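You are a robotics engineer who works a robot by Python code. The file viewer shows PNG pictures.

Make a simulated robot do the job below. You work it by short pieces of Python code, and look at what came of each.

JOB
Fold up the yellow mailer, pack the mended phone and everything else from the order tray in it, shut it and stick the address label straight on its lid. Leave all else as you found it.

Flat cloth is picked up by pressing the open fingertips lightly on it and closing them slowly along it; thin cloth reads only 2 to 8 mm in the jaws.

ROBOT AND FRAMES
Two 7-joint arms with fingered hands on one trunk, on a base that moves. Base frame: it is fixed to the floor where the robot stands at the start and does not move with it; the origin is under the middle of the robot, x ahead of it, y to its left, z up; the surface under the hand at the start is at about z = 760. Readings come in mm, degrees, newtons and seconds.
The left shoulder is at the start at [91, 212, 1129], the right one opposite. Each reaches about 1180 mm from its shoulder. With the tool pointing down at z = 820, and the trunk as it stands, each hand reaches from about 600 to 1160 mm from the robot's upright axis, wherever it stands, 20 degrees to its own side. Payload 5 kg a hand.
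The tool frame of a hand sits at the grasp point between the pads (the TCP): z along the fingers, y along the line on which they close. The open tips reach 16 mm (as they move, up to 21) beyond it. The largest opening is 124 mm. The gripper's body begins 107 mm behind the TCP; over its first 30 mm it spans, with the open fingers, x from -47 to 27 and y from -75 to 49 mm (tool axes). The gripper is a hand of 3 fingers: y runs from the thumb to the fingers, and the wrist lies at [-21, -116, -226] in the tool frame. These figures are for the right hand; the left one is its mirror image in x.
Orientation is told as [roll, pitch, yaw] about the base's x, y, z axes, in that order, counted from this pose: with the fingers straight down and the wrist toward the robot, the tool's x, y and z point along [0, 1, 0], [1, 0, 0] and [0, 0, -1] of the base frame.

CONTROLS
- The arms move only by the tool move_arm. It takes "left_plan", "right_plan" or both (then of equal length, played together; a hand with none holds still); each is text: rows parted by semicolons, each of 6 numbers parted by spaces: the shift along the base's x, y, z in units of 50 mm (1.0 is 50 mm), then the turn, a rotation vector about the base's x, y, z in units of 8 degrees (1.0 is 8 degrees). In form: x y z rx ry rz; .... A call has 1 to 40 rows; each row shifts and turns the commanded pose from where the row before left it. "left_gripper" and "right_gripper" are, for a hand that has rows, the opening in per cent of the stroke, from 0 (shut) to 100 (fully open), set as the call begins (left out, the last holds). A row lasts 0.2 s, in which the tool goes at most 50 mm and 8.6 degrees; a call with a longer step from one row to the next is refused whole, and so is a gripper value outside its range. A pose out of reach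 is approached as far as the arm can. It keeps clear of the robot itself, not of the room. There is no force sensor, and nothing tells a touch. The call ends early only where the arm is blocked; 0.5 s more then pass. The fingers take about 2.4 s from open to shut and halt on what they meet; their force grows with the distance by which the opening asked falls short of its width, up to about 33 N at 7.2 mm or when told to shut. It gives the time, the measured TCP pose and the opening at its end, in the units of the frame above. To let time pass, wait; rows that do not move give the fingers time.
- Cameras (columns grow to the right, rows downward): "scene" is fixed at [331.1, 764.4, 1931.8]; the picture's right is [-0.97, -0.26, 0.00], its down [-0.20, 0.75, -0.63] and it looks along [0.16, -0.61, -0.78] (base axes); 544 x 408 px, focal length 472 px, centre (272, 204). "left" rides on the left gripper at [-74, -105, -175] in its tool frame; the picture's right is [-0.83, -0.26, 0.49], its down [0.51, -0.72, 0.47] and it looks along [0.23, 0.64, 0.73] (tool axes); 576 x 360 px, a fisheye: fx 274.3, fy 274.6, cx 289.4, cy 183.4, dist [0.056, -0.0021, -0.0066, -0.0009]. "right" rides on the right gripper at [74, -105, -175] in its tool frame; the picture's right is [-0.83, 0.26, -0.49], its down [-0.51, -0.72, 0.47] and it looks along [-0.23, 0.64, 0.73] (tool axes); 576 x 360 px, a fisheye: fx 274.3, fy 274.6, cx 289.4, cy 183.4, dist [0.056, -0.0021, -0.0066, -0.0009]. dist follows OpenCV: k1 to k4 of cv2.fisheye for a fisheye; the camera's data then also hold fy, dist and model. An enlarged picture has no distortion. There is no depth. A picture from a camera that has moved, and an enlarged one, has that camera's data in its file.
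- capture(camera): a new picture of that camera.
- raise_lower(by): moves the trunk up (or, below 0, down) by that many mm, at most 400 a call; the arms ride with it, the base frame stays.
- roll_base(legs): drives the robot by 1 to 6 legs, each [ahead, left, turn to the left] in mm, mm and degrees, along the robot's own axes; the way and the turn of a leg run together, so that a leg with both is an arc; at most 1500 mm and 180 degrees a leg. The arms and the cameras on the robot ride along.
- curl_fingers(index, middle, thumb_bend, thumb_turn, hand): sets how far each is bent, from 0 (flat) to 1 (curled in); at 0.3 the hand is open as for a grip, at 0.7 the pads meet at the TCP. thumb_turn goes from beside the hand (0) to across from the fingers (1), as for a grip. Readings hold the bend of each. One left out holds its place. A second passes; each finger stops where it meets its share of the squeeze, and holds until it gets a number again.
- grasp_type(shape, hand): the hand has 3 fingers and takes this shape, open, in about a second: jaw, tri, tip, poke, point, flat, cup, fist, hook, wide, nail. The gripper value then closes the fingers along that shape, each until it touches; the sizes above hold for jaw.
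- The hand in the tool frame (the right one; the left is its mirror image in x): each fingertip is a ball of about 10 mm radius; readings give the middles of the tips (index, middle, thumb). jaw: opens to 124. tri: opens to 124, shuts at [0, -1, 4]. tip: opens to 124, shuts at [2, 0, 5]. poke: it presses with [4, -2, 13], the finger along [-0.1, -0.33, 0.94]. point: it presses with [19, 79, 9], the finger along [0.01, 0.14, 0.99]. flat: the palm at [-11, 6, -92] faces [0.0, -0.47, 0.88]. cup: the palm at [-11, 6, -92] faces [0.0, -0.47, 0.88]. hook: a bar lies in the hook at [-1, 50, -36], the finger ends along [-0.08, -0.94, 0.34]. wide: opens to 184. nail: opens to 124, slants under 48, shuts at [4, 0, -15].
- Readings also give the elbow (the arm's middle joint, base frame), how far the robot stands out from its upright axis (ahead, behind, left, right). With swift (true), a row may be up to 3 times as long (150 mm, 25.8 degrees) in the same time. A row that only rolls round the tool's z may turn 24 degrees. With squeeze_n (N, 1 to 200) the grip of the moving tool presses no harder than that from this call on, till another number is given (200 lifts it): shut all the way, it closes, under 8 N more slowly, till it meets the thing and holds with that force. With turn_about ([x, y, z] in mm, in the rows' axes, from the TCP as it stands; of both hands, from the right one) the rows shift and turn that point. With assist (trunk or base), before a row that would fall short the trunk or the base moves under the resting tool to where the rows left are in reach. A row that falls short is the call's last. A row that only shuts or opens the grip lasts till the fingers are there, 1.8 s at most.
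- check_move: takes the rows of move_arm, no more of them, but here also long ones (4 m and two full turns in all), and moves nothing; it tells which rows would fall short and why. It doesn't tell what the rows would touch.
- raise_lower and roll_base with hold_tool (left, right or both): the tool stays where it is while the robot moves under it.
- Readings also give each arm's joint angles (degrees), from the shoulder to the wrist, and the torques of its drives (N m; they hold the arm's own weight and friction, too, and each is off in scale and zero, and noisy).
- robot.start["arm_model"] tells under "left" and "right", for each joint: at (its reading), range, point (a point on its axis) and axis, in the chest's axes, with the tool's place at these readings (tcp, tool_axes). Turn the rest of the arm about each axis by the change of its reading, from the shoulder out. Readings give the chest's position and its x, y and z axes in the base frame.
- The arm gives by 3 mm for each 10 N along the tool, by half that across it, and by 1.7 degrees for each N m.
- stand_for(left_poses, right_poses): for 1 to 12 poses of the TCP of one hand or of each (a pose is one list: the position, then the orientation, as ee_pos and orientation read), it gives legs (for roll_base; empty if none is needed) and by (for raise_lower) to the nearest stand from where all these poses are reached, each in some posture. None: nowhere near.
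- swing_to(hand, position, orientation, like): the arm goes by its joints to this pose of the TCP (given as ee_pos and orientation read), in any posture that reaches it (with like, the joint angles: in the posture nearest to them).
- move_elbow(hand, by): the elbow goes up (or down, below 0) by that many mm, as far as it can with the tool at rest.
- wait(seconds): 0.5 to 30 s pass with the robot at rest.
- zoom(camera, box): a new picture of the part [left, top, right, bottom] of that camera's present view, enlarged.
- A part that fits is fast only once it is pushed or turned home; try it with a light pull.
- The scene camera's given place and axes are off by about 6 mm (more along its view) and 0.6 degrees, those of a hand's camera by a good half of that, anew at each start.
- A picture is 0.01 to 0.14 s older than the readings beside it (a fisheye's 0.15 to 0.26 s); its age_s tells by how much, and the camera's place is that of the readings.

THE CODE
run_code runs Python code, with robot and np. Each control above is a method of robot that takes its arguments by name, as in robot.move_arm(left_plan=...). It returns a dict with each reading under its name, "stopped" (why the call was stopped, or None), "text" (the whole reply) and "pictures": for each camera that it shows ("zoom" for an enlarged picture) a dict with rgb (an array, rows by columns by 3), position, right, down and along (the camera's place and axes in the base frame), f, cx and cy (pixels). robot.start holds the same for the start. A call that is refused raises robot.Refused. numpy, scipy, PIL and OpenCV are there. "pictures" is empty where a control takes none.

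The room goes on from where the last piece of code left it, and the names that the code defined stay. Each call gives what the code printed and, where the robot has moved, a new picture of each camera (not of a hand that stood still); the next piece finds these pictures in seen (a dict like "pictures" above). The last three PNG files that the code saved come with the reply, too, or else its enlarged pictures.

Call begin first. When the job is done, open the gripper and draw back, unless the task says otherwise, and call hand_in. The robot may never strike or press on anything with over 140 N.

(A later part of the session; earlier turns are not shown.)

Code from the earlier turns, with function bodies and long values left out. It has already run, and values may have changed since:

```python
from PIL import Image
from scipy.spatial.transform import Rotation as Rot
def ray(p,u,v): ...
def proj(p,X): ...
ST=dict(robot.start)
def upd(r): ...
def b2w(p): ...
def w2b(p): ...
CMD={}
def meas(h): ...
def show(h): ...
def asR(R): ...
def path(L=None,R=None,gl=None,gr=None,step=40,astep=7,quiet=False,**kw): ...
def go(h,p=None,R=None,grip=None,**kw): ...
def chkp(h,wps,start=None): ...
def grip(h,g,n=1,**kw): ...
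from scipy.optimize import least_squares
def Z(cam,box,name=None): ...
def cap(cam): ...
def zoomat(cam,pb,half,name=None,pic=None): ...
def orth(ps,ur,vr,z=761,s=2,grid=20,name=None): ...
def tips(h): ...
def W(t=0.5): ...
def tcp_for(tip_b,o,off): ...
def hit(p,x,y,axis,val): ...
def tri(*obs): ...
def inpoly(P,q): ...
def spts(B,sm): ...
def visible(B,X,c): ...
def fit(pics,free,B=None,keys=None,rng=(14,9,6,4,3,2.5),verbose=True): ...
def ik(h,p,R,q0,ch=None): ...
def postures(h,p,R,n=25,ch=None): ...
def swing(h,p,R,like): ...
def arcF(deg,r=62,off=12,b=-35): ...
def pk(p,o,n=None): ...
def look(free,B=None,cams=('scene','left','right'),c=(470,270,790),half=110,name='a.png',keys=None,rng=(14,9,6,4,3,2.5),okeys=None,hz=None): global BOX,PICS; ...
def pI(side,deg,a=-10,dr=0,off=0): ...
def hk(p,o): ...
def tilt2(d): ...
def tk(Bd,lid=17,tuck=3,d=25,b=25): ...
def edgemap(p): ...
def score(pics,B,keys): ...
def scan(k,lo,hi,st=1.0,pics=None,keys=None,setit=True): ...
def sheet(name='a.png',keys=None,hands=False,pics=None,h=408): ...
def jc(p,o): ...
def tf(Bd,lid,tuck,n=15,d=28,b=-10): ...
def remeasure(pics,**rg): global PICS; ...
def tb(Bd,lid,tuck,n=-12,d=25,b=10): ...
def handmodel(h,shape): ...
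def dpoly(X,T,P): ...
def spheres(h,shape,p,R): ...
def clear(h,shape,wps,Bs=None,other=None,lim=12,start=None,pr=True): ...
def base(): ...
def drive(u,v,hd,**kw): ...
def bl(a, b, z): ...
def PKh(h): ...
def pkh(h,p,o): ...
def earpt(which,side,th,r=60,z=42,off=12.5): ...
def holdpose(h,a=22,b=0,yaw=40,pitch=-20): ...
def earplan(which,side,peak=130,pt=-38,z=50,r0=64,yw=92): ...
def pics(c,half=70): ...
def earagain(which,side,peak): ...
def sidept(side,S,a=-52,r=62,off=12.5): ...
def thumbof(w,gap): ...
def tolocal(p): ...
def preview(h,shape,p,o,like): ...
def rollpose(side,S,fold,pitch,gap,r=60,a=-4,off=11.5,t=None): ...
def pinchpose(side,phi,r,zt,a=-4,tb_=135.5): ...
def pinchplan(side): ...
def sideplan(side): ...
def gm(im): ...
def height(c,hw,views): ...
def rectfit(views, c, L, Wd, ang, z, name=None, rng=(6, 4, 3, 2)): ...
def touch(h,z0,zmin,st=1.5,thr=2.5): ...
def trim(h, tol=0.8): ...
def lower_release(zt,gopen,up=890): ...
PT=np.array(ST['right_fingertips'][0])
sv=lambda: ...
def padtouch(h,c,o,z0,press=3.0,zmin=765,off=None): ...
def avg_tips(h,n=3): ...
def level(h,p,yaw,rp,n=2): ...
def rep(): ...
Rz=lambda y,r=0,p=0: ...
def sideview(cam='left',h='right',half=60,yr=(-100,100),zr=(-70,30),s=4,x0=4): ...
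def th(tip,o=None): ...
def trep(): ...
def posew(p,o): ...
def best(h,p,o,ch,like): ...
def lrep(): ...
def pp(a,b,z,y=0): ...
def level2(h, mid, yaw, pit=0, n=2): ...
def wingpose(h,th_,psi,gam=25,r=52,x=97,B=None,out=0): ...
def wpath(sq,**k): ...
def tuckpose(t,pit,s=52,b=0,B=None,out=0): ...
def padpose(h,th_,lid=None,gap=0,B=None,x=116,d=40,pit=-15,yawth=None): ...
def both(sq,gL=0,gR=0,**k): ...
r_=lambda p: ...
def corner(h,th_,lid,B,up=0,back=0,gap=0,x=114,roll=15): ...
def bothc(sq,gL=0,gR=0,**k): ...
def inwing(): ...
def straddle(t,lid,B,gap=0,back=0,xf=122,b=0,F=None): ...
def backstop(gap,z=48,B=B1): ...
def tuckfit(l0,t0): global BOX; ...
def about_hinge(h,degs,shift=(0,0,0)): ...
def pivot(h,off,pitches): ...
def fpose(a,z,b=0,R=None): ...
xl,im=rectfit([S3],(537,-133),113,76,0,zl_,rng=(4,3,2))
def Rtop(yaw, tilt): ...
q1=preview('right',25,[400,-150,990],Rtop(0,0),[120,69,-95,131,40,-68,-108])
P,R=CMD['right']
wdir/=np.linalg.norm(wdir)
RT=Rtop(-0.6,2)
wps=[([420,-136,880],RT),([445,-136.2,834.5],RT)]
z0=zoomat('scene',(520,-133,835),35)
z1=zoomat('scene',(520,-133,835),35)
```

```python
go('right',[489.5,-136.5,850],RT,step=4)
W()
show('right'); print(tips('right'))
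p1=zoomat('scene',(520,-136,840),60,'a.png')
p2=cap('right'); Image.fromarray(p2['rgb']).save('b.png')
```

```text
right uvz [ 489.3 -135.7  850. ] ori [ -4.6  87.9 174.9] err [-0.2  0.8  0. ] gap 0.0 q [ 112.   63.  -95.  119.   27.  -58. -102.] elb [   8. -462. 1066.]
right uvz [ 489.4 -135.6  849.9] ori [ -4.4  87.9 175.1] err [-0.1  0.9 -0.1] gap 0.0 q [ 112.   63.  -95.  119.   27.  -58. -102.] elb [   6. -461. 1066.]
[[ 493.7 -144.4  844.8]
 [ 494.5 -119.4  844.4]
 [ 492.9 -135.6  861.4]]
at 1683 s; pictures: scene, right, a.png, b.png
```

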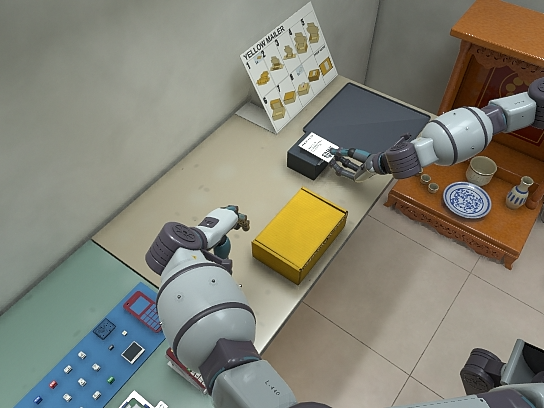

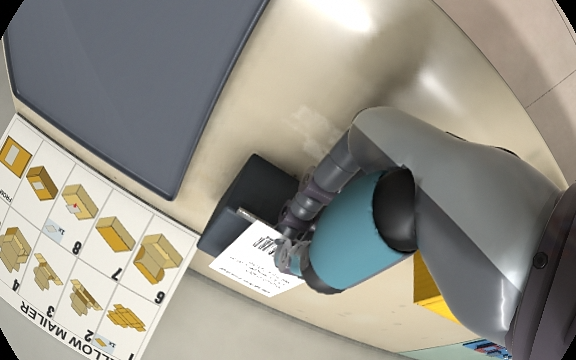

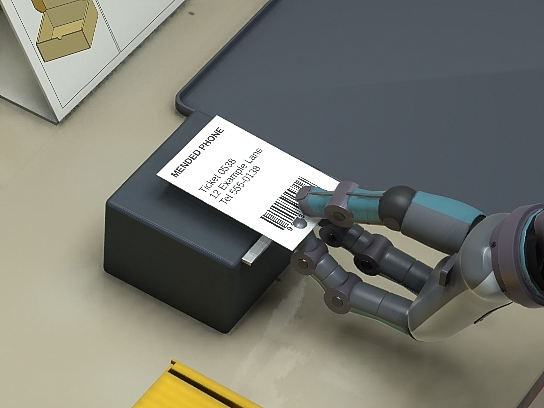

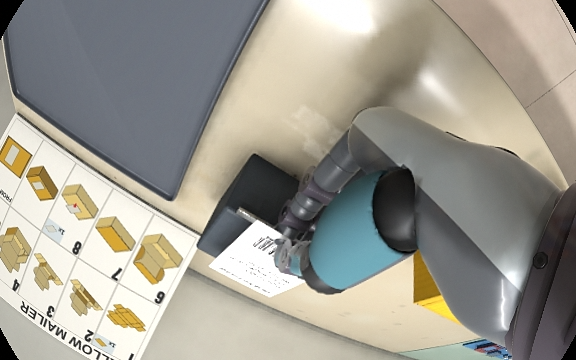

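```python
Z('scene',[236,0,344,136],'a.png')
Z('right',[0,110,200,360],'b.png')
```

```text
at 1683 s; pictures: a.png, b.png
```

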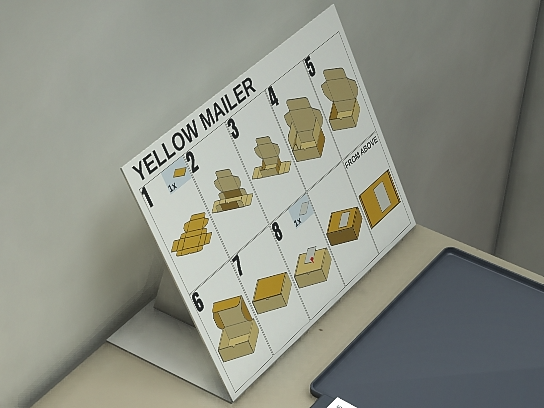

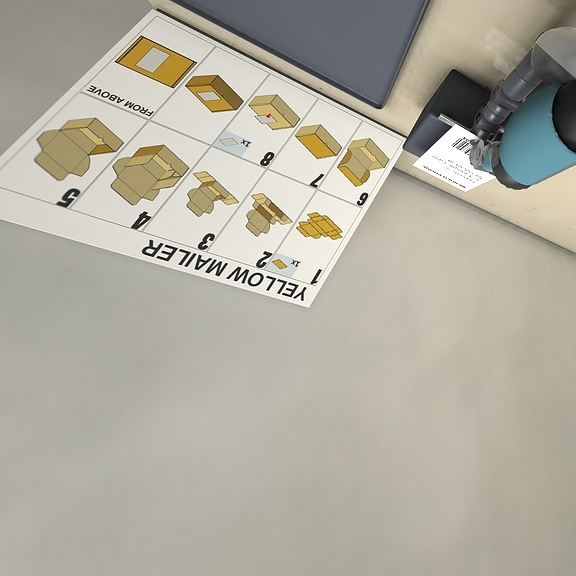

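```python
wps=[([489.5,-136.5,895],RT),([430,-40,900],Rtop(-1.4,6)),([376,153,895],Rtop(-1.4,10))]
print(chkp('right',wps))
clear('right',0,wps,other=(80,),lim=40)
print(PT, bl(2.5,0,81), bl(2.5-50.6,0,81))
```

```text
every row is in reach
clear right {'printer': (9.7, 'mtip', 0), 'label': (-8.6, 'm2', 0), 'F': (7.5, 'm1', 2), 'eFR': (12.3, 'm1', 2), 'SR': (8.7, 'm1', 2), 'tR': (8.7, 'm1', 2), 'lid': (9.7, 'm1', 2), 'IR': (9.0, 'm1', 2), 'wR': (10.2, 'm1', 2), 'tuck': (9.8, 'm1', 2)}
[18.9 76.7 -0.2] [424.6 152.3 841. ] [374.  153.5 841. ]
at 1683 s; pictures: scene
```

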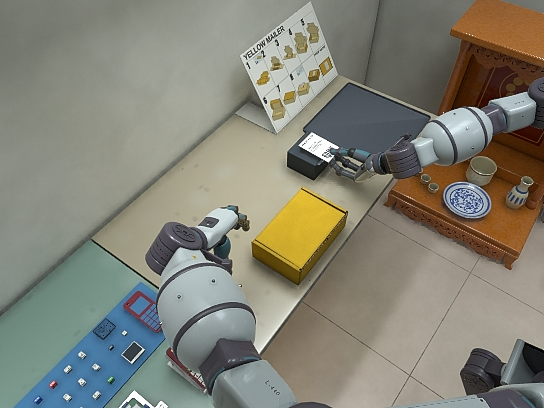

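```python
for t in (2,14,25,35):
    N,X,r=spheres('right',0,[0,0,0],Rtop(0,t))
    print('tilt',t)
    seen_=set()
    for n,x,rr in zip(N,X,r):
        if n[0] in 'mi' : print('  ',n,x.round(),rr)
```

```text
tilt 2
   i0 [-103.   -9.  -36.] 13.0
   i0 [-83.  -9. -32.] 11.0
   i0 [-63.  -9. -28.] 11.0
   i1 [-43.  -9. -24.] 13.0
   i1 [-33.  -9. -20.] 11.0
   i1 [-23.  -9. -16.] 11.0
   i2 [-12.  -9. -13.] 12.5
   i2 [ -7.  -9. -11.] 11.0
   i2 [-2. -8. -9.] 11.0
   itip [ 4. -8. -7.] 10.5
   m0 [-104.   17.  -42.] 13.0
   m0 [-81.  17. -41.] 11.0
   m0 [-59.  16. -40.] 11.0
   m1 [-37.  16. -39.] 13.0
   m1 [-29.  16. -32.] 11.0
   m1 [-21.  16. -25.] 11.0
   m2 [-13.  16. -18.] 12.5
   m2 [ -7.  16. -14.] 11.0
   m2 [ -2.  16. -11.] 11.0
   mtip [ 4. 16. -7.] 10.5
tilt 14
   i0 [-109.   -9.  -14.] 13.0
   i0 [-88.  -9. -14.] 11.0
   i0 [-67.  -9. -14.] 11.0
   i1 [-47.  -9. -14.] 13.0
   i1 [-36.  -9. -13.] 11.0
   i1 [-25.  -9. -11.] 11.0
   i2 [-15.  -9. -10.] 12.5
   i2 [-9. -9. -9.] 11.0
   i2 [-3. -8. -8.] 11.0
   itip [ 2. -8. -8.] 10.5
   m0 [-110.   17.  -20.] 13.0
   m0 [-88.  17. -23.] 11.0
   m0 [-66.  16. -27.] 11.0
   m1 [-45.  16. -30.] 13.0
   m1 [-35.  16. -25.] 11.0
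   m1 [-26.  16. -20.] 11.0
   m2 [-16.  16. -15.] 12.5
   m2 [-10.  16. -12.] 11.0
   m2 [ -4.  16. -10.] 11.0
   mtip [ 2. 16. -8.] 10.5
tilt 25
   i0 [-109.   -9.    7.] 13.0
   i0 [-89.  -9.   3.] 11.0
   i0 [-69.  -9.  -1.] 11.0
   i1 [-49.  -9.  -5.] 13.0
   i1 [-38.  -9.  -6.] 11.0
   i1 [-27.  -9.  -6.] 11.0
   i2 [-16.  -9.  -7.] 12.5
   i2 [-11.  -9.  -7.] 11.0
   i2 [-5. -8. -8.] 11.0
   itip [ 1. -8. -8.] 10.5
   m0 [-112.   17.    1.] 13.0
   m0 [-91.  17.  -6.] 11.0
   m0 [-70.  16. -14.] 11.0
   m1 [-50.  16. -21.] 13.0
   m1 [-39.  16. -18.] 11.0
   m1 [-29.  16. -15.] 11.0
   m2 [-18.  16. -11.] 12.5
   m2 [-12.  16. -10.] 11.0
   m2 [-6. 16. -9.] 11.0
   mtip [ 1. 16. -8.] 10.5
tilt 35
   i0 [-106.   -9.   26.] 13.0
   i0 [-87.  -9.  18.] 11.0
   i0 [-68.  -9.  11.] 11.0
   i1 [-49.  -9.   4.] 13.0
   i1 [-38.  -9.   1.] 11.0
   i1 [-28.  -9.  -1.] 11.0
   i2 [-17.  -9.  -4.] 12.5
   i2 [-12.  -9.  -5.] 11.0
   i2 [-6. -8. -7.] 11.0
   itip [-1. -8. -8.] 10.5
   m0 [-110.   17.   21.] 13.0
   m0 [-91.  17.  10.] 11.0
   m0 [-72.  16.  -1.] 11.0
   m1 [-52.  16. -12.] 13.0
   m1 [-42.  16. -11.] 11.0
   m1 [-31.  16.  -9.] 11.0
   m2 [-20.  16.  -8.] 12.5
   m2 [-14.  16.  -8.] 11.0
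   m2 [-7. 16. -8.] 11.0
   mtip [-1. 16. -8.] 10.5
at 1683 s; pictures: none, as the robot has not moved
```

```python
wps=[([489.5,-136.5,900],RT),([430,-40,915],Rtop(-1.4,6)),([374,153,915],Rtop(-1.4,10))]
clear('right',0,wps,other=(80,),lim=40)
path(R=wps,step=15,astep=3)
W(); show('right'); print(tips('right'))
p1=zoomat('scene',(425,152,860),70,'a.png')
pl=cap('left'); Image.fromarray(pl['rgb']).save('b.png')
```

```text
clear right {'printer': (10.5, 'mtip', 0), 'label': (-7.7, 'm2', 0), 'SR': (25.1, 'm1', 2), 'tR': (25.1, 'm1', 2), 'F': (26.6, 'm1', 2), 'eFR': (28.7, 'm1', 2), 'IR': (25.3, 'm1', 2), 'lid': (26.9, 'm1', 2), 'wR': (26.9, 'm1', 2), 'tuck': (28.5, 'm1', 2)}
right uvz [374.1 154.  915.4] ori [ -0.9  80.1 177.8] err [0.1 1.  0.4] gap 0.0 q [117.  31. -91. 127.  39. -95. -84.] elb [ 188. -267. 1075.]
right uvz [374.2 153.6 915.4] ori [ -1.1  80.  177.6] err [0.2 0.6 0.4] gap 0.0 q [117.  31. -91. 127.  39. -95. -84.] elb [ 187. -266. 1074.]
[[377.5 144.7 909.8]
 [378.6 169.7 909.3]
 [379.2 153.4 926.3]]
at 1690 s; pictures: scene, right, a.png, b.png
```

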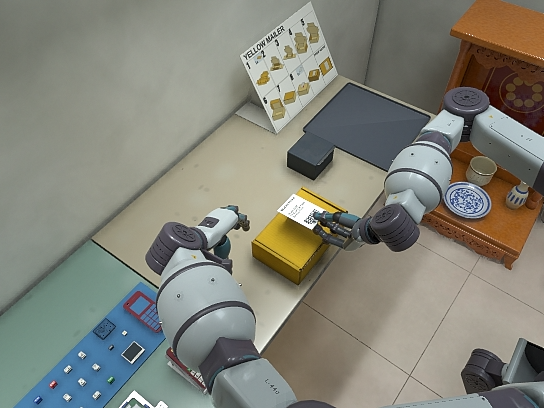

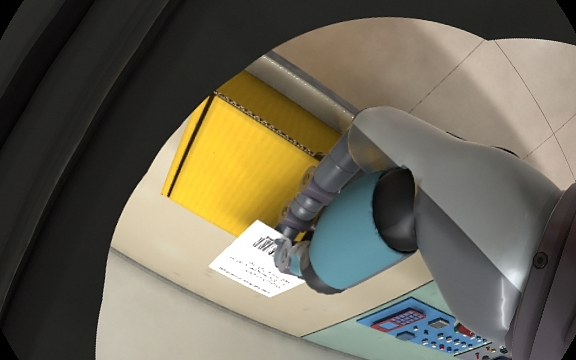

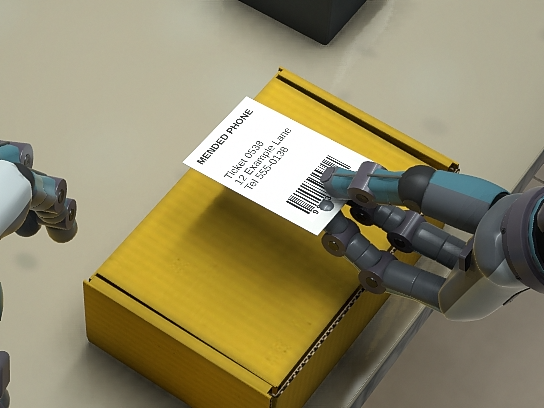

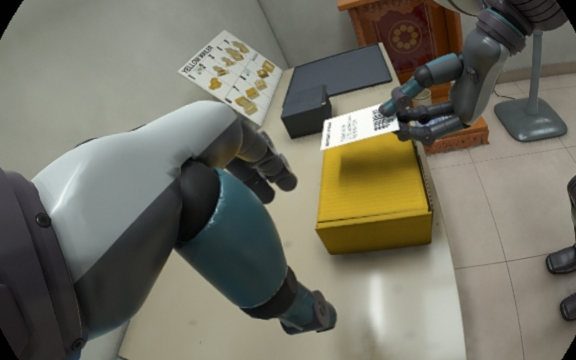

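```python
ps=zoomat('scene',(425,152,900),46,'a.png')
pl=zoomat('left',(425,152,905),55,'b.png')
pr=zoomat('right',(425,152,905),60,'c.png')
print(ps['rgb'].shape,pl['rgb'].shape,pr['rgb'].shape)
```

```text
(408, 544, 3) (576, 576, 3) (576, 576, 3)
at 1690 s; pictures: a.png, b.png, c.png
```

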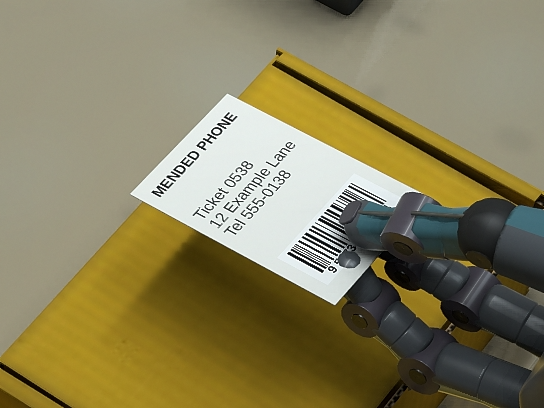

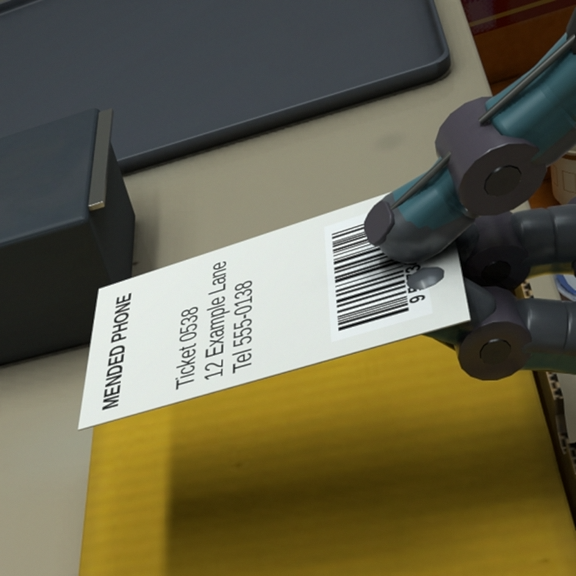

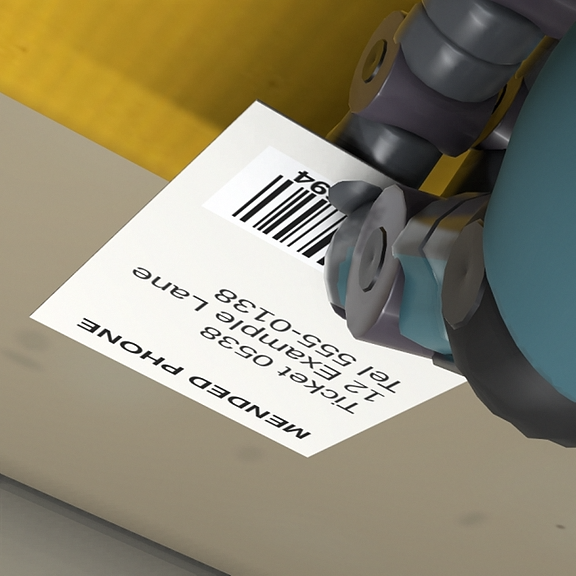

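```python
LL,LW=114.4,76.4
LC={'FL':np.array([LL/2,LW/2,0]),'FR':np.array([LL/2,-LW/2,0]),'NL':np.array([-LL/2,LW/2,0]),'NR':np.array([-LL/2,-LW/2,0])}
def labfit(obs,x0):
    def res(x):
        Rm=Rot.from_euler('xyz',x[3:],degrees=True).as_matrix(); out=[]
        for k,p,px,py in obs:
            o,d=ray(p,px,py); o=w2b(o); d=w2b(d); d=d/np.linalg.norm(d); X=x[:3]+Rm@LC[k]-o
            out+=list(X-d*(X@d))
        return np.array(out)
    r=least_squares(res,x0); return r.x,np.linalg.norm(r.fun.reshape(-1,3),axis=1)
obs=[('FL',ps,131,195),('FR',ps,227,94),('NL',ps,334,305),('FL',pl,78,429),('FR',pl,98,288),('NL',pl,470,320),('FL',pr,309,457),('FR',pr,30,317),('NR',pr,256,100)]
x,e=labfit(obs,np.array([425,152,905,0,10,0.])); print(x.round(2),e.round(2))
for sub in (obs[:6],obs[3:],obs[:3]+obs[6:]):
    print(labfit(sub,x)[0].round(2))
for k in('FL','FR','NL'): print(k,tri(*[o[1:] for o in obs if o[0]==k]))
P,Rh=meas('right'); Rl=Rot.from_euler('xyz',x[3:],degrees=True).as_matrix()
LAB_p=Rh.T@(x[:3]-P); LAB_R=Rh.T@Rl; print(LAB_p,LAB_R.round(3))
```

```text
[424.5 153.4 913.3  -0.7   5.   -2.4] [2.2 2.3 1.2 1.2 2.4 1.6 3.2 1.9 1.8]
[425.  150.2 908.5   0.1   4.7  -2.3]
[425.9 153.7 913.2  -0.5   4.8  -2.4]
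[422.9 153.3 915.5  -0.6   5.2  -2.5]
FL (array([482.7, 189.1, 908.7]), array([2.2, 1.9, 2.7]))
FR (array([479.6, 113. , 908.3]), array([1.9, 1.9, 2.5]))
NL (array([369.4, 190.9, 913.6]), array([0.2, 0.2]))
[-1.  -6.7 49.9] [[ 0.  -1.  -0. ]
 [-0.1  0.  -1. ]
 [ 1.   0.  -0.1]]
at 1690 s; pictures: none, as the robot has not moved
```

```python
def labpose(a_far,b,zfar,pitch,yaw):
    Rl=Rot.from_euler('xyz',[0,pitch,yaw],degrees=True).as_matrix()
    c=bl(a_far,b,zfar-760)-Rl@np.array([LL/2,0,0]); Rh=Rl@LAB_R.T
    return c-Rh@LAB_p,Rh
for pit in (17,19,21):
    w=labpose(59.7,0,842,pit,-1.4); print(pit,w[0], chkp('right',[w])); clear('right',0,[w],other=(80,),lim=15)
w=labpose(59.7,0,852,19,-1.4)
POL=np.array([-4,-2,13.])
for o in ([-10,-10,-70],[0,-10,-70],[0,0,-80],[0,-10,-60]):
    p=tcp_for(bl(52,0,90),o,POL)
    print(o,p,chkp('left',[(p+[0,60,70],o),(p+[0,0,40],o),(p,o)]))
    clear('left','poke',[(p+[0,60,70],o),(p+[0,0,40],o),(p,o)],other=(0,w),lim=70)
    print(' finger dir',asR(o)@[0.1,-.33,.94])
```

```text
17 [378.3 151.5 871.2] every row is in reach
clear right {'F': (-0.5, 'm1', 0), 'lid': (3.0, 'm1', 0), 'tuck': (3.0, 'm1', 0)}
19 [379.4 151.5 874.8] every row is in reach
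clear right {'F': (4.1, 'm1', 0), 'lid': (7.4, 'm1', 0), 'tuck': (7.4, 'm1', 0)}
21 [380.6 151.5 878.3] every row is in reach
clear right {'F': (7.8, 'm1', 0), 'lid': (11.9, 'm1', 0), 'tuck': (11.9, 'm1', 0)}
[-10, -10, -70] [479.8 153.3 862.3] every row is in reach
clear left {'lid': (6.8, 'itip', 2), 'B': (20.5, 'itip', 2), 'OTHER': (63.8, 't2', 2)}
 finger dir [-0.1  0.1 -1. ]
[0, -10, -70] [477.7 152.7 863.1] every row is in reach
clear left {'lid': (6.9, 'itip', 2), 'B': (21.7, 'itip', 2), 'OTHER': (55.8, 't2', 2)}
 finger dir [ 0.   0.2 -1. ]
[0, 0, -80] [478.3 149.8 863. ] every row is in reach
clear left {'lid': (6.6, 'itip', 2), 'B': (21.4, 'itip', 2), 'OTHER': (60.5, 't2', 2)}
 finger dir [ 0.   0.3 -0.9]
[0, -10, -60] [477.4 153.3 863.1] every row is in reach
clear left {'lid': (6.9, 'itip', 2), 'B': (21.5, 'itip', 2), 'OTHER': (50.2, 't2', 2)}
 finger dir [ 0.   0.2 -1. ]
at 1690 s; pictures: scene
```

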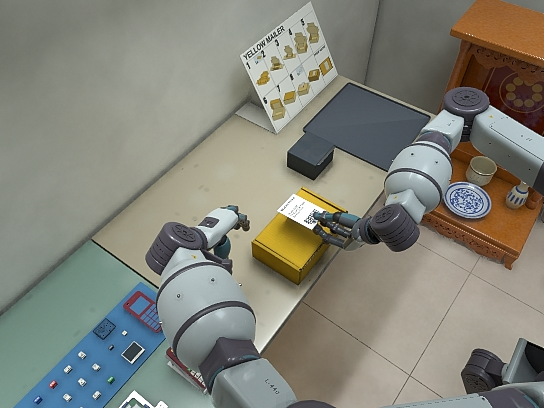

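```python
w=labpose(59.7,0,852,19,-1.4)
path(R=[(w[0]+[0,0,20],w[1]),w],step=8,astep=2.5); trim('right'); show('right')
upd(robot.grasp_type(shape='poke',hand='left'))
OL=[-10,-10,-70]
go('left',tcp_for(bl(52,50,150),OL,POL),OL,step=25); W()
ps=zoomat('scene',(425,152,845),62,'a.png')
pl=zoomat('left',(425,152,845),125,'b.png')
pr=zoomat('right',(425,152,850),120,'c.png')
```

```text
right uvz [379.6 151.6 886.1] ori [ -3.1  66.2 176.3] err [0.3 0.1 1.3] gap 0.0 q [116.  32. -87. 122.  54. -91. -90.] elb [ 185. -268. 1072.]
right uvz [379.4 151.6 886.2] ori [ -3.1  66.1 176.4] err [0.  0.1 1.4] gap 0.0 q [116.  32. -87. 122.  54. -91. -90.] elb [ 185. -268. 1072.]
left uvz [481.1 204.5 920.8] ori [-10.1  -9.9 -70.1] err [ 0.1  1.1 -1.5] gap 0.1 q [ 144.   35. -123.   86.  -25.   40.  127.] elb [ 152.  626. 1250.]
at 1696 s; pictures: scene, right, left, a.png, b.png, c.png
```

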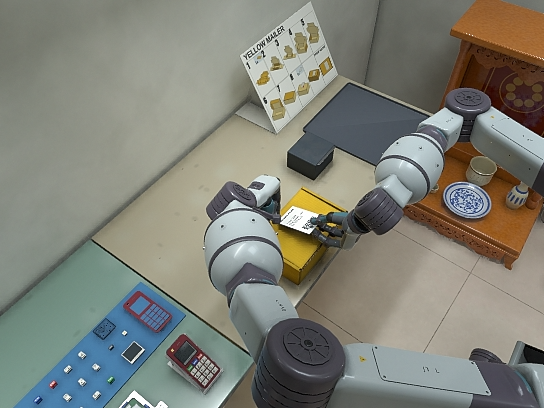

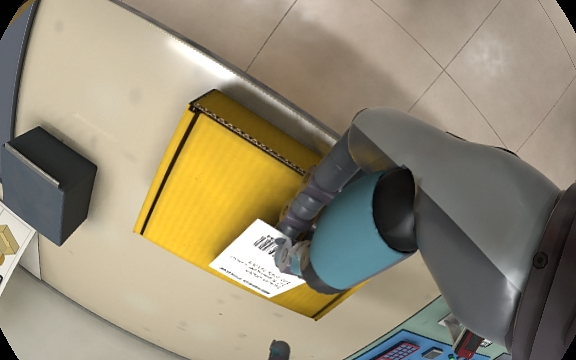

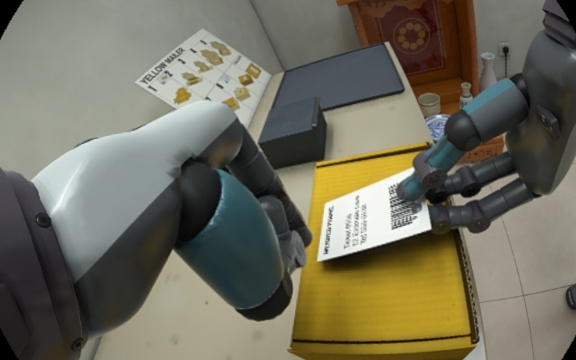

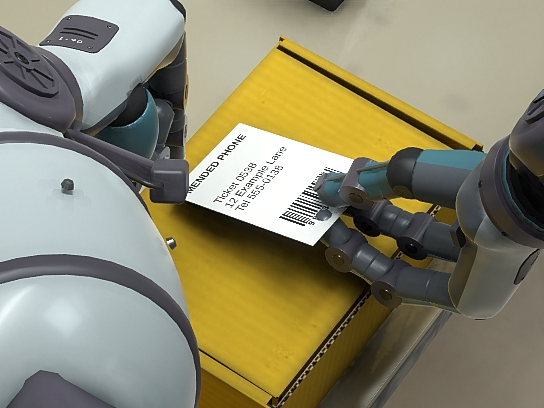

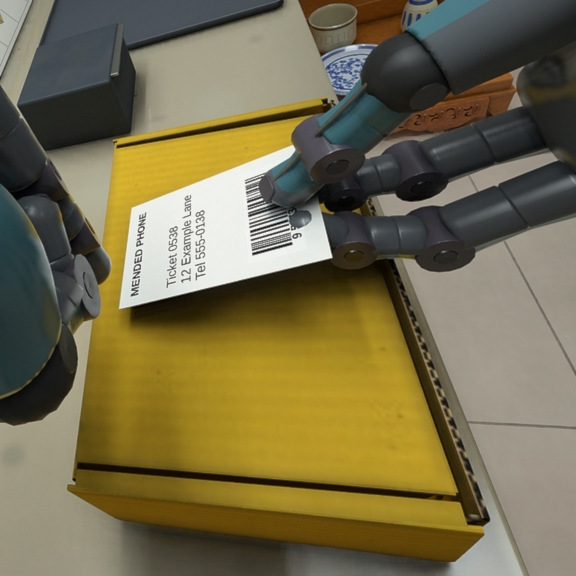

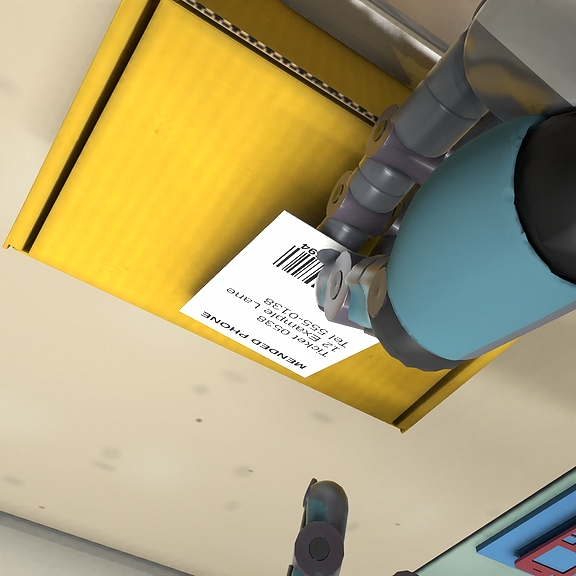

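```python
obs=[('FL',pl,119,308),('FR',pl,132,207),('NL',pl,332,259),('FL',pr,305,377),('FR',pr,179,310),('NR',pr,285,211)]
x,e=labfit(obs,np.array([425,152,870,0,19,0.])); print(x.round(2),e.round(2))
Rl=Rot.from_euler('xyz',x[3:],degrees=True).as_matrix()
for k in LC: print(k,tolocal(x[:3]+Rl@LC[k]))
print('BL',[tolocal(tri((pl,78,470),(pr,394,425))[0]),tri((pl,78,470),(pr,394,425))[1]])
print('BR',[tolocal(tri((pl,117,149),(pr,29,253))[0]),tri((pl,117,149),(pr,29,253))[1]])
for nm,p,px,py,z in (('l BL',pl,78,470,842),('l BR',pl,117,149,842),('l FL',pl,455,502,840),('l FR',pl,325,111,840),('r BR',pr,29,253,842),('r BL',pr,394,425,842)):
    print(nm,tolocal(hit(p,px,py,2,z)))
A=orth([pl],(330,520),(20,290),z=841,s=3,grid=20); B_=orth([pr],(330,520),(20,290),z=841,s=3,grid=20)
Image.fromarray(np.hstack([A,B_])).save('a.png')
```

```text
[429.1 153.8 873.4   1.9  18.6  -2.3] [0.7 0.9 0.5 0.8 0.5 0.5]
FL [62.3 38.9 96.3]
FR [ 60.2 -37.4  94. ]
NL [-46.1  40.7 132.8]
NR [-48.2 -35.6 130.4]
BL [array([ 82.5, 115.5,  82.1]), array([1.7, 1.7])]
BR [array([  82.4, -113.6,   81.1]), array([1.3, 1.3])]
l BL [ 80.9 116.5  82. ]
l BR [  80.9 -110.9   82. ]
l FL [-70.4 115.5  80. ]
l FR [ -71.2 -111.    80. ]
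r BR [  83.2 -114.1   82. ]
r BL [ 84.8 115.4  82. ]
at 1696 s; pictures: a.png
```

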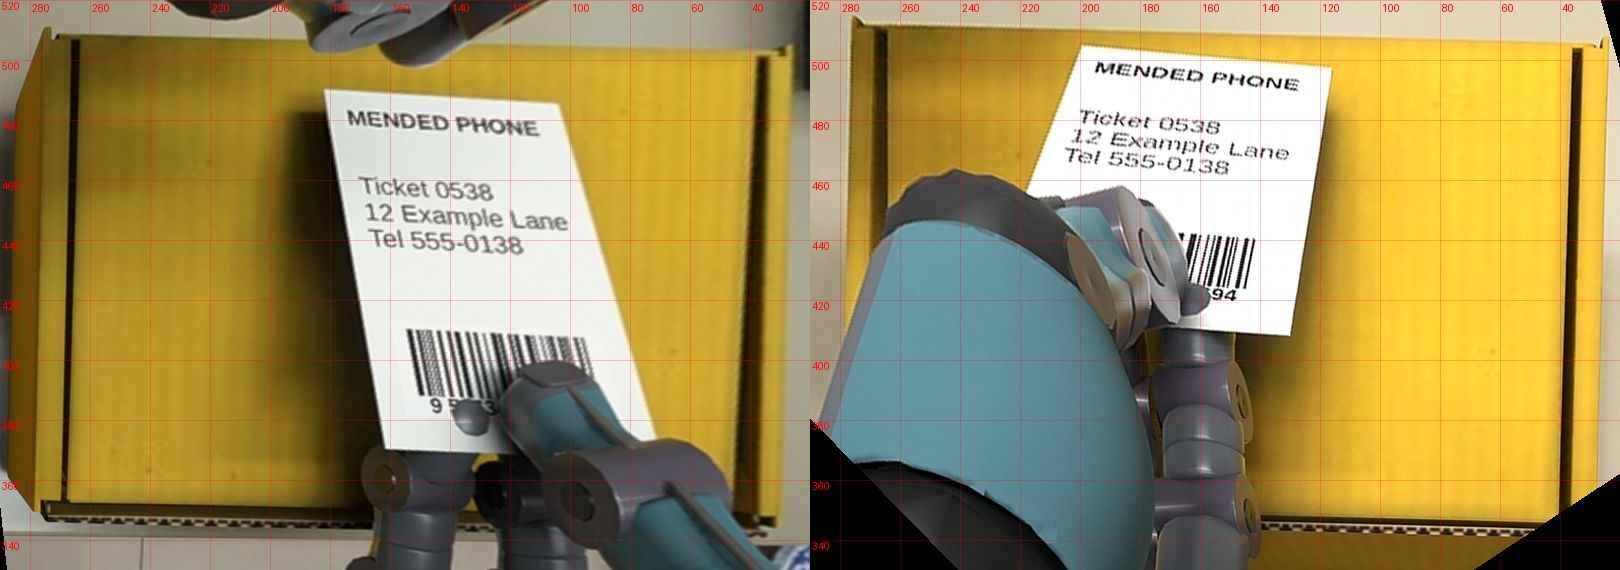

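```python
P,Rh=meas('right'); LAB_p=Rh.T@(x[:3]-P); LAB_R=Rh.T@Rl; print(LAB_p)
w=labpose(62.3,1.0,845,19,-1.35); print(w[0]); clear('right',0,[w],lim=15)
path(R=[w],step=3,astep=1); trim('right',0.5); show('right')
pl=zoomat('left',(425,152,845),125,'b.png')
pr=zoomat('right',(425,152,850),120,'c.png')
P,Rh=meas('right'); 
for k in LC: print(k,tolocal(P+Rh@(LAB_p+LAB_R@LC[k])))
```

```text
[-3.4 -9.2 50.3]
[380.7 149.1 876. ]
clear right {'F': (4.2, 'm1', 0), 'lid': (8.0, 'm1', 0), 'tuck': (8.0, 'm1', 0)}
right uvz [381.3 148.9 877.7] ori [   1.3   65.7 -178. ] err [ 0.6 -0.2  1.7] gap 0.0 q [116.  32. -88. 121.  54. -92. -92.] elb [ 184. -271. 1066.]
right uvz [380.  150.6 876.1] ori [   1.3   65.7 -178. ] err [-0.7  1.5  0.1] gap 0.0 q [116.  32. -88. 121.  54. -91. -92.] elb [ 188. -269. 1067.]
FL [61.5 40.7 85.2]
FR [ 61.6 -35.7  85.2]
NL [-46.7  40.6 122.3]
NR [-46.6 -35.8 122.4]
at 1699 s; pictures: scene, right, b.png, c.png
```

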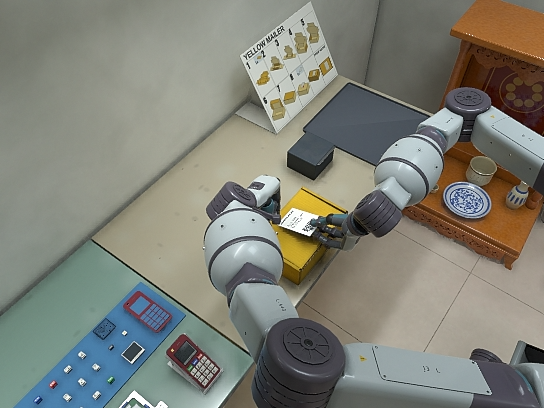

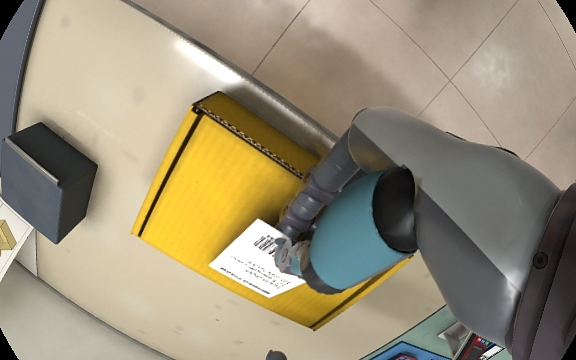

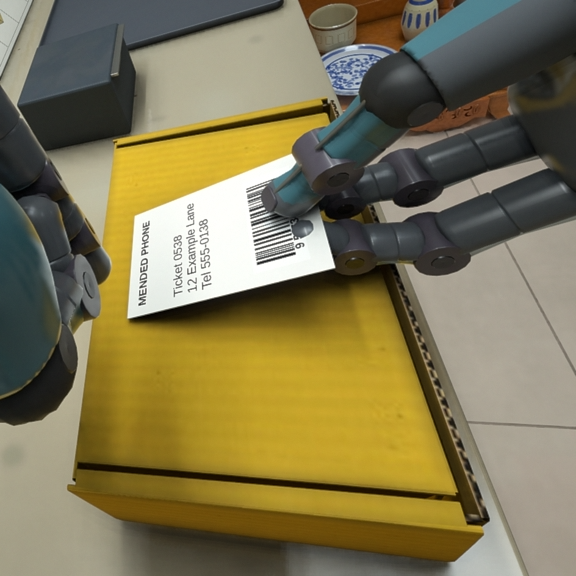

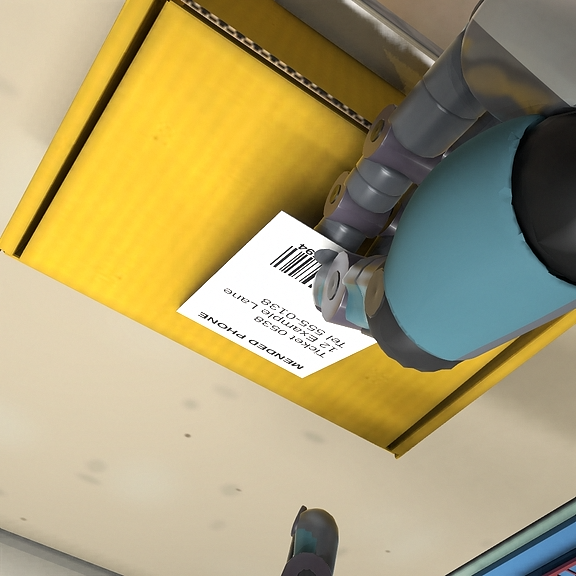

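```python
obs=[('FL',pl,127,318),('FR',pl,135,215),('NL',pl,335,268),('FL',pr,303,378),('FR',pr,177,311),('NR',pr,283,211)]
x,e=labfit(obs,x); print(x.round(2),e.round(2))
Rl=Rot.from_euler('xyz',x[3:],degrees=True).as_matrix()
for k in LC: print(k,tolocal(x[:3]+Rl@LC[k]))
print('BL',tolocal(tri((pl,78,470),(pr,388,451))[0]),'BR',tolocal(tri((pl,117,149),(pr,20,257))[0]))
A=orth([pl],(330,520),(20,290),z=842,s=3,grid=20); B_=orth([pr],(330,520),(20,290),z=842,s=3,grid=20)
Image.fromarray(np.hstack([A,B_])).save('a.png')
```

```text
[429.1 153.1 863.7  -0.1  19.   -1.3] [0.7 1.2 0.7 1.2 0.8 0.7]
FL [61.1 39.2 85. ]
FR [ 61.2 -37.2  85.2]
NL [-47.1  39.  122.2]
NR [-46.9 -37.4 122.4]
BL [ 83.3 115.4  81.7] BR [  82.8 -114.2   80.3]
at 1699 s; pictures: a.png
```

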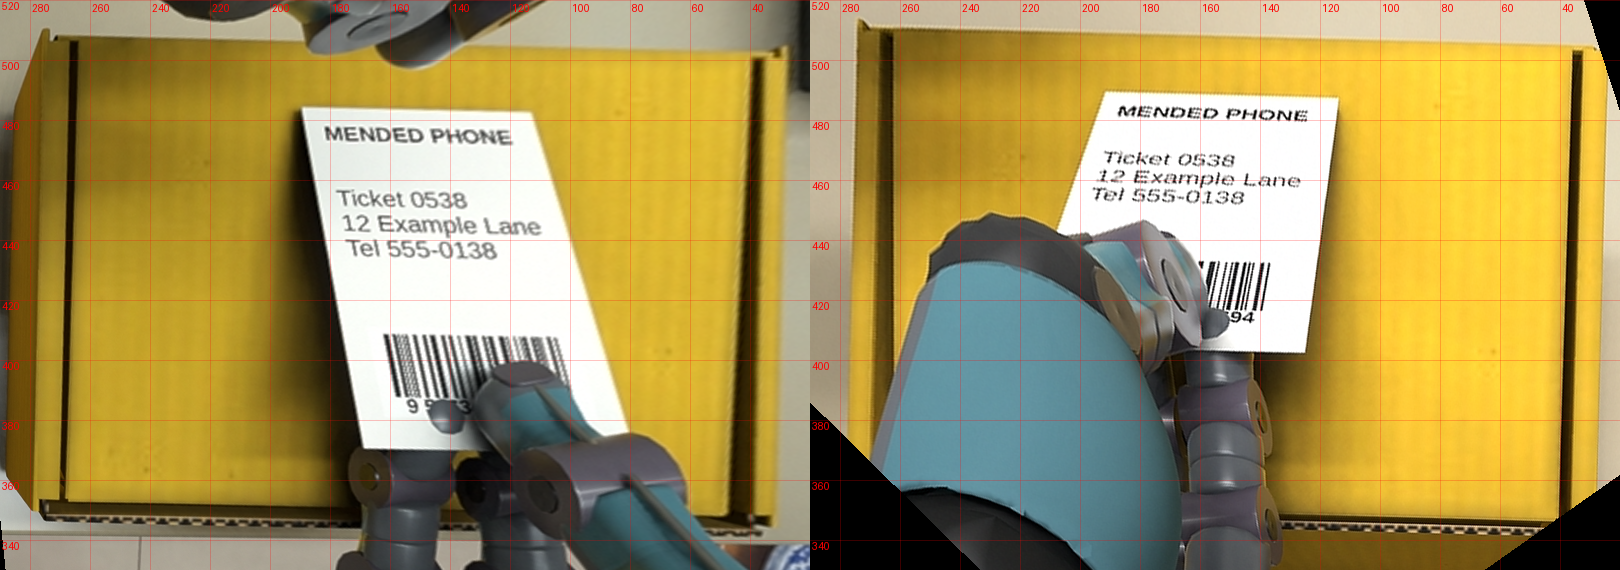

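```python
go('right',CMD['right'][0]+[1,0,-4],step=2); W()
print({k:v for k,v in ST.items() if 'bend' in k or 'finger' in k})
tp=bl(54,1,105)
path(L=[(tcp_for(tp+[0,0,25],OL,POL),OL),(tcp_for(tp,OL,POL),OL)],step=12); trim('left',0.5)
print(tolocal(tips('left')[0]))
pl=zoomat('left',(440,152,845),110,'b.png')
pr=zoomat('right',(450,152,850),80,'c.png')
```

```text
right uvz [381.  150.  872.7] ori [   1.5   65.7 -178. ] err [-0.7  0.8  0.7] gap 0.0 q [116.  32. -89. 121.  54. -91. -92.] elb [ 184. -270. 1066.]
{'left_finger_gap': 0.1, 'left_bend': [0.71, 0.93, 1.0, 1.0], 'left_fingertips': [[-3.6, 1.1, 5.0], [13.0, -3.8, -57.4], [-7.5, -4.8, -50.4]], 'right_finger_gap': 0.0, 'right_bend': [0.71, 0.71, 0.69, 1.0], 'right_fingertips': [[8.0, 4.7, 4.8], [-14.4, 5.2, 5.1], [-0.7, -11.0, 2.6]]}
left uvz [481.1 153.7 878.7] ori [-10.  -10.1 -70. ] err [-0.7 -0.6  1.4] gap 0.1 q [ 140.   31. -123.   84.  -25.   35.  127.] elb [ 177.  593. 1227.]
[ 55.9   0.  114.9]
at 1705 s; pictures: scene, right, left, b.png, c.png
```

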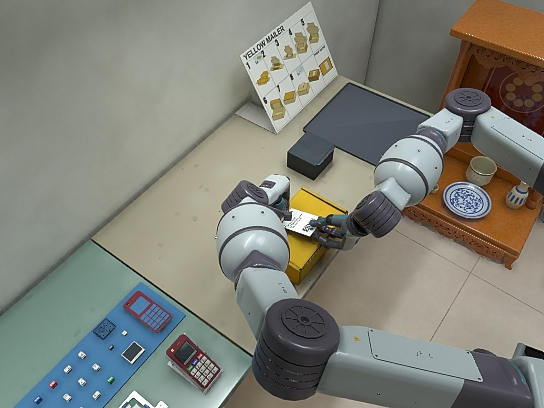

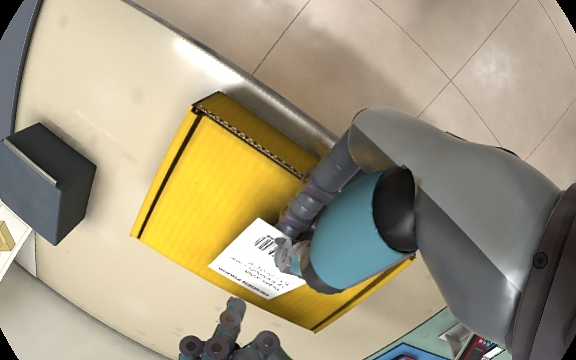

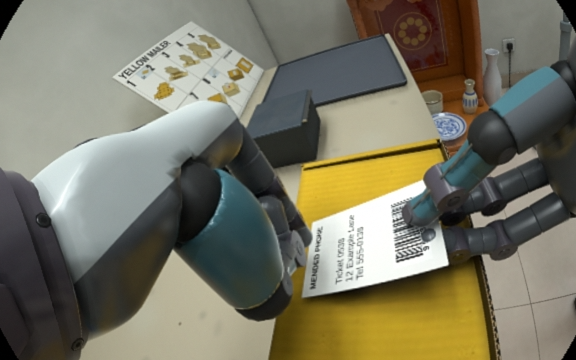

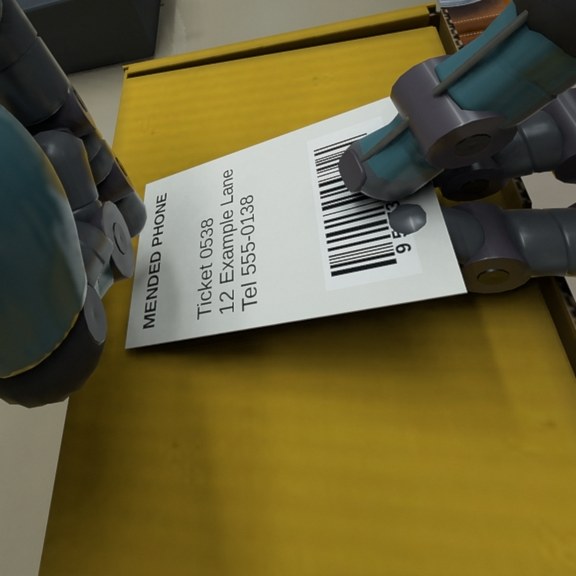

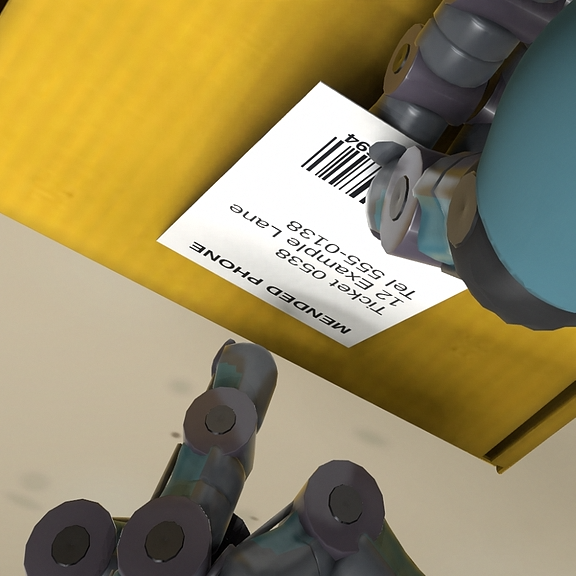

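```python
X,e=tri((pl,124,210),(pr,245,373)); print(tolocal(X),e)
print(proj(pl,b2w(tips('left')[0])),proj(pr,b2w(tips('left')[0])))
obs=[('FL',pl,125,348),('FR',pl,146,184),('NL',pl,468,293),('FL',pr,349,348),('FR',pr,157,241),('NR',pr,320,81)]
x,e=labfit(obs,x); print(x.round(2),e.round(2))
Rl=Rot.from_euler('xyz',x[3:],degrees=True).as_matrix()
for k in LC: print(k,tolocal(x[:3]+Rl@LC[k]))
```

```text
[ 55.6   0.7 115.9] [0.1 0.1]
[[124.2 209.8]] [[243.2 369.3]]
[430.6 152.6 859.4   1.6  17.7  -0.8] [0.3 0.7 0.8 0.8 0.5 0.3]
FL [63.  39.1 83. ]
FR [ 63.  -37.3  81. ]
NL [-46.   38.1 117.7]
NR [-45.9 -38.3 115.7]
at 1705 s; pictures: none, as the robot has not moved
```

```python
def tq(h): return np.round(ST[[k for k in ST if k.startswith(h) and 'torq' in k][0]],1)
go('left',CMD['left'][0]+[-1.5,0,-15],step=4); W(); print(tolocal(tips('left')[0]),ST['left_fingertips'][0],tq('left'))
for i in range(3):
    go('left',CMD['left'][0]+[0,0,-2.7],step=2,quiet=True); W(); print(CMD['left'][0][2],meas('left')[0][2],tolocal(tips('left')[0]),ST['left_fingertips'][0],tq('left'))
pl=zoomat('left',(440,152,845),110,'b.png')
pr=zoomat('right',(450,152,850),80,'c.png')
```

```text
left uvz [481.1 156.  863.4] ori [ -9.9 -10.1 -70. ] err [0.8 1.7 1.1] gap 0.1 q [ 139.   31. -123.   84.  -26.   35.  126.] elb [ 177.  591. 1221.]
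[55.4  1.8 99.7] [-3.6, 1.1, 5.0] [37.7 -6.6 15.7 -7.   1.7 -1.  -0.3]
859.5712581037909 860.0 [55.6  4.  96. ] [-3.6, 1.1, 5.0] [38.2 -6.7 14.8 -5.7  1.8 -1.  -0.4]
856.8712581037909 855.4 [56.   2.1 91.4] [-3.6, 1.1, 5.0] [36.7 -7.2 15.2 -6.6  1.6 -1.  -0.3]
854.1712581037908 854.3 [54.   1.6 91.6] [-5.0, 0.3, 3.7] [34.4 -8.1 13.5 -5.3  1.4 -0.5 -0.4]
at 1710 s; pictures: scene, left, b.png, c.png
```

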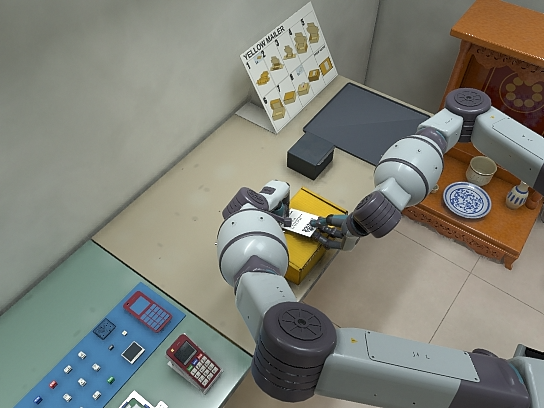

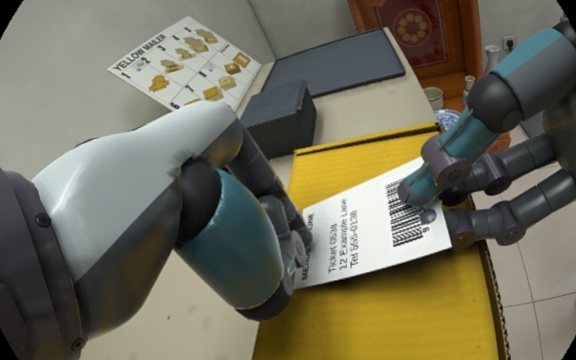

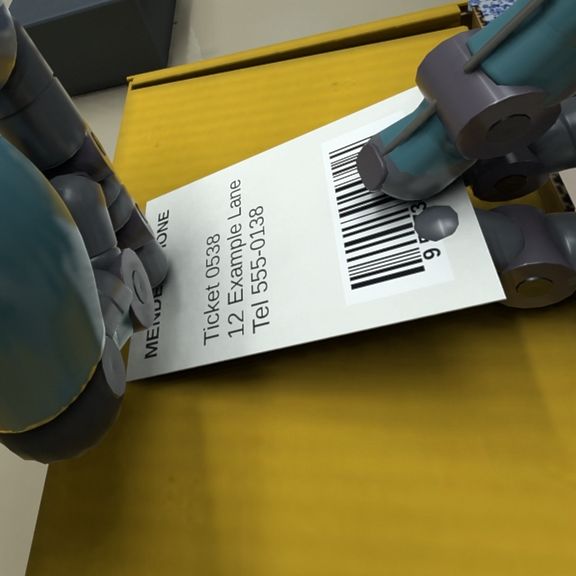

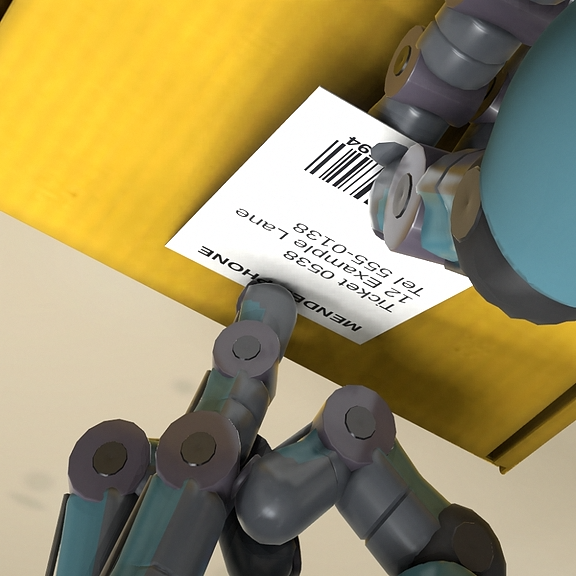

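```python
obs=[('FR',pl,147,202),('NL',pl,505,299),('FL',pr,361,345),('FR',pr,164,246),('NR',pr,319,86)]
x,e=labfit(obs,x); print(x.round(2),e.round(2))
Rl=Rot.from_euler('xyz',x[3:],degrees=True).as_matrix()
for k in LC: print(k,tolocal(x[:3]+Rl@LC[k]))
show('right'); print(ST['right_fingertips'])
pr2=zoomat('right',(440,152,850),125)
A=orth([pl],(330,520),(20,290),z=842,s=3,grid=20); B_=orth([pr2],(330,520),(20,290),z=842,s=3,grid=20)
Image.fromarray(np.hstack([A,B_])).save('a.png')
```

```text
[430.3 153.7 858.9   0.   18.    0.2] [1.  0.9 0.5 0.8 0.6]
FL [61.5 41.3 81.3]
FR [ 63.7 -35.1  81.2]
NL [-47.2  38.2 116.6]
NR [-45.1 -38.2 116.6]
right uvz [380.6 150.  872.7] ori [   1.6   65.8 -177.8] err [-1.1  0.9  0.7] gap 0.0 q [116.  32. -89. 121.  54. -91. -92.] elb [ 184. -270. 1066.]
[[8.9, 4.9, 4.9], [-15.6, 5.6, 5.1], [-0.7, -11.0, 2.6]]
at 1710 s; pictures: a.png
```

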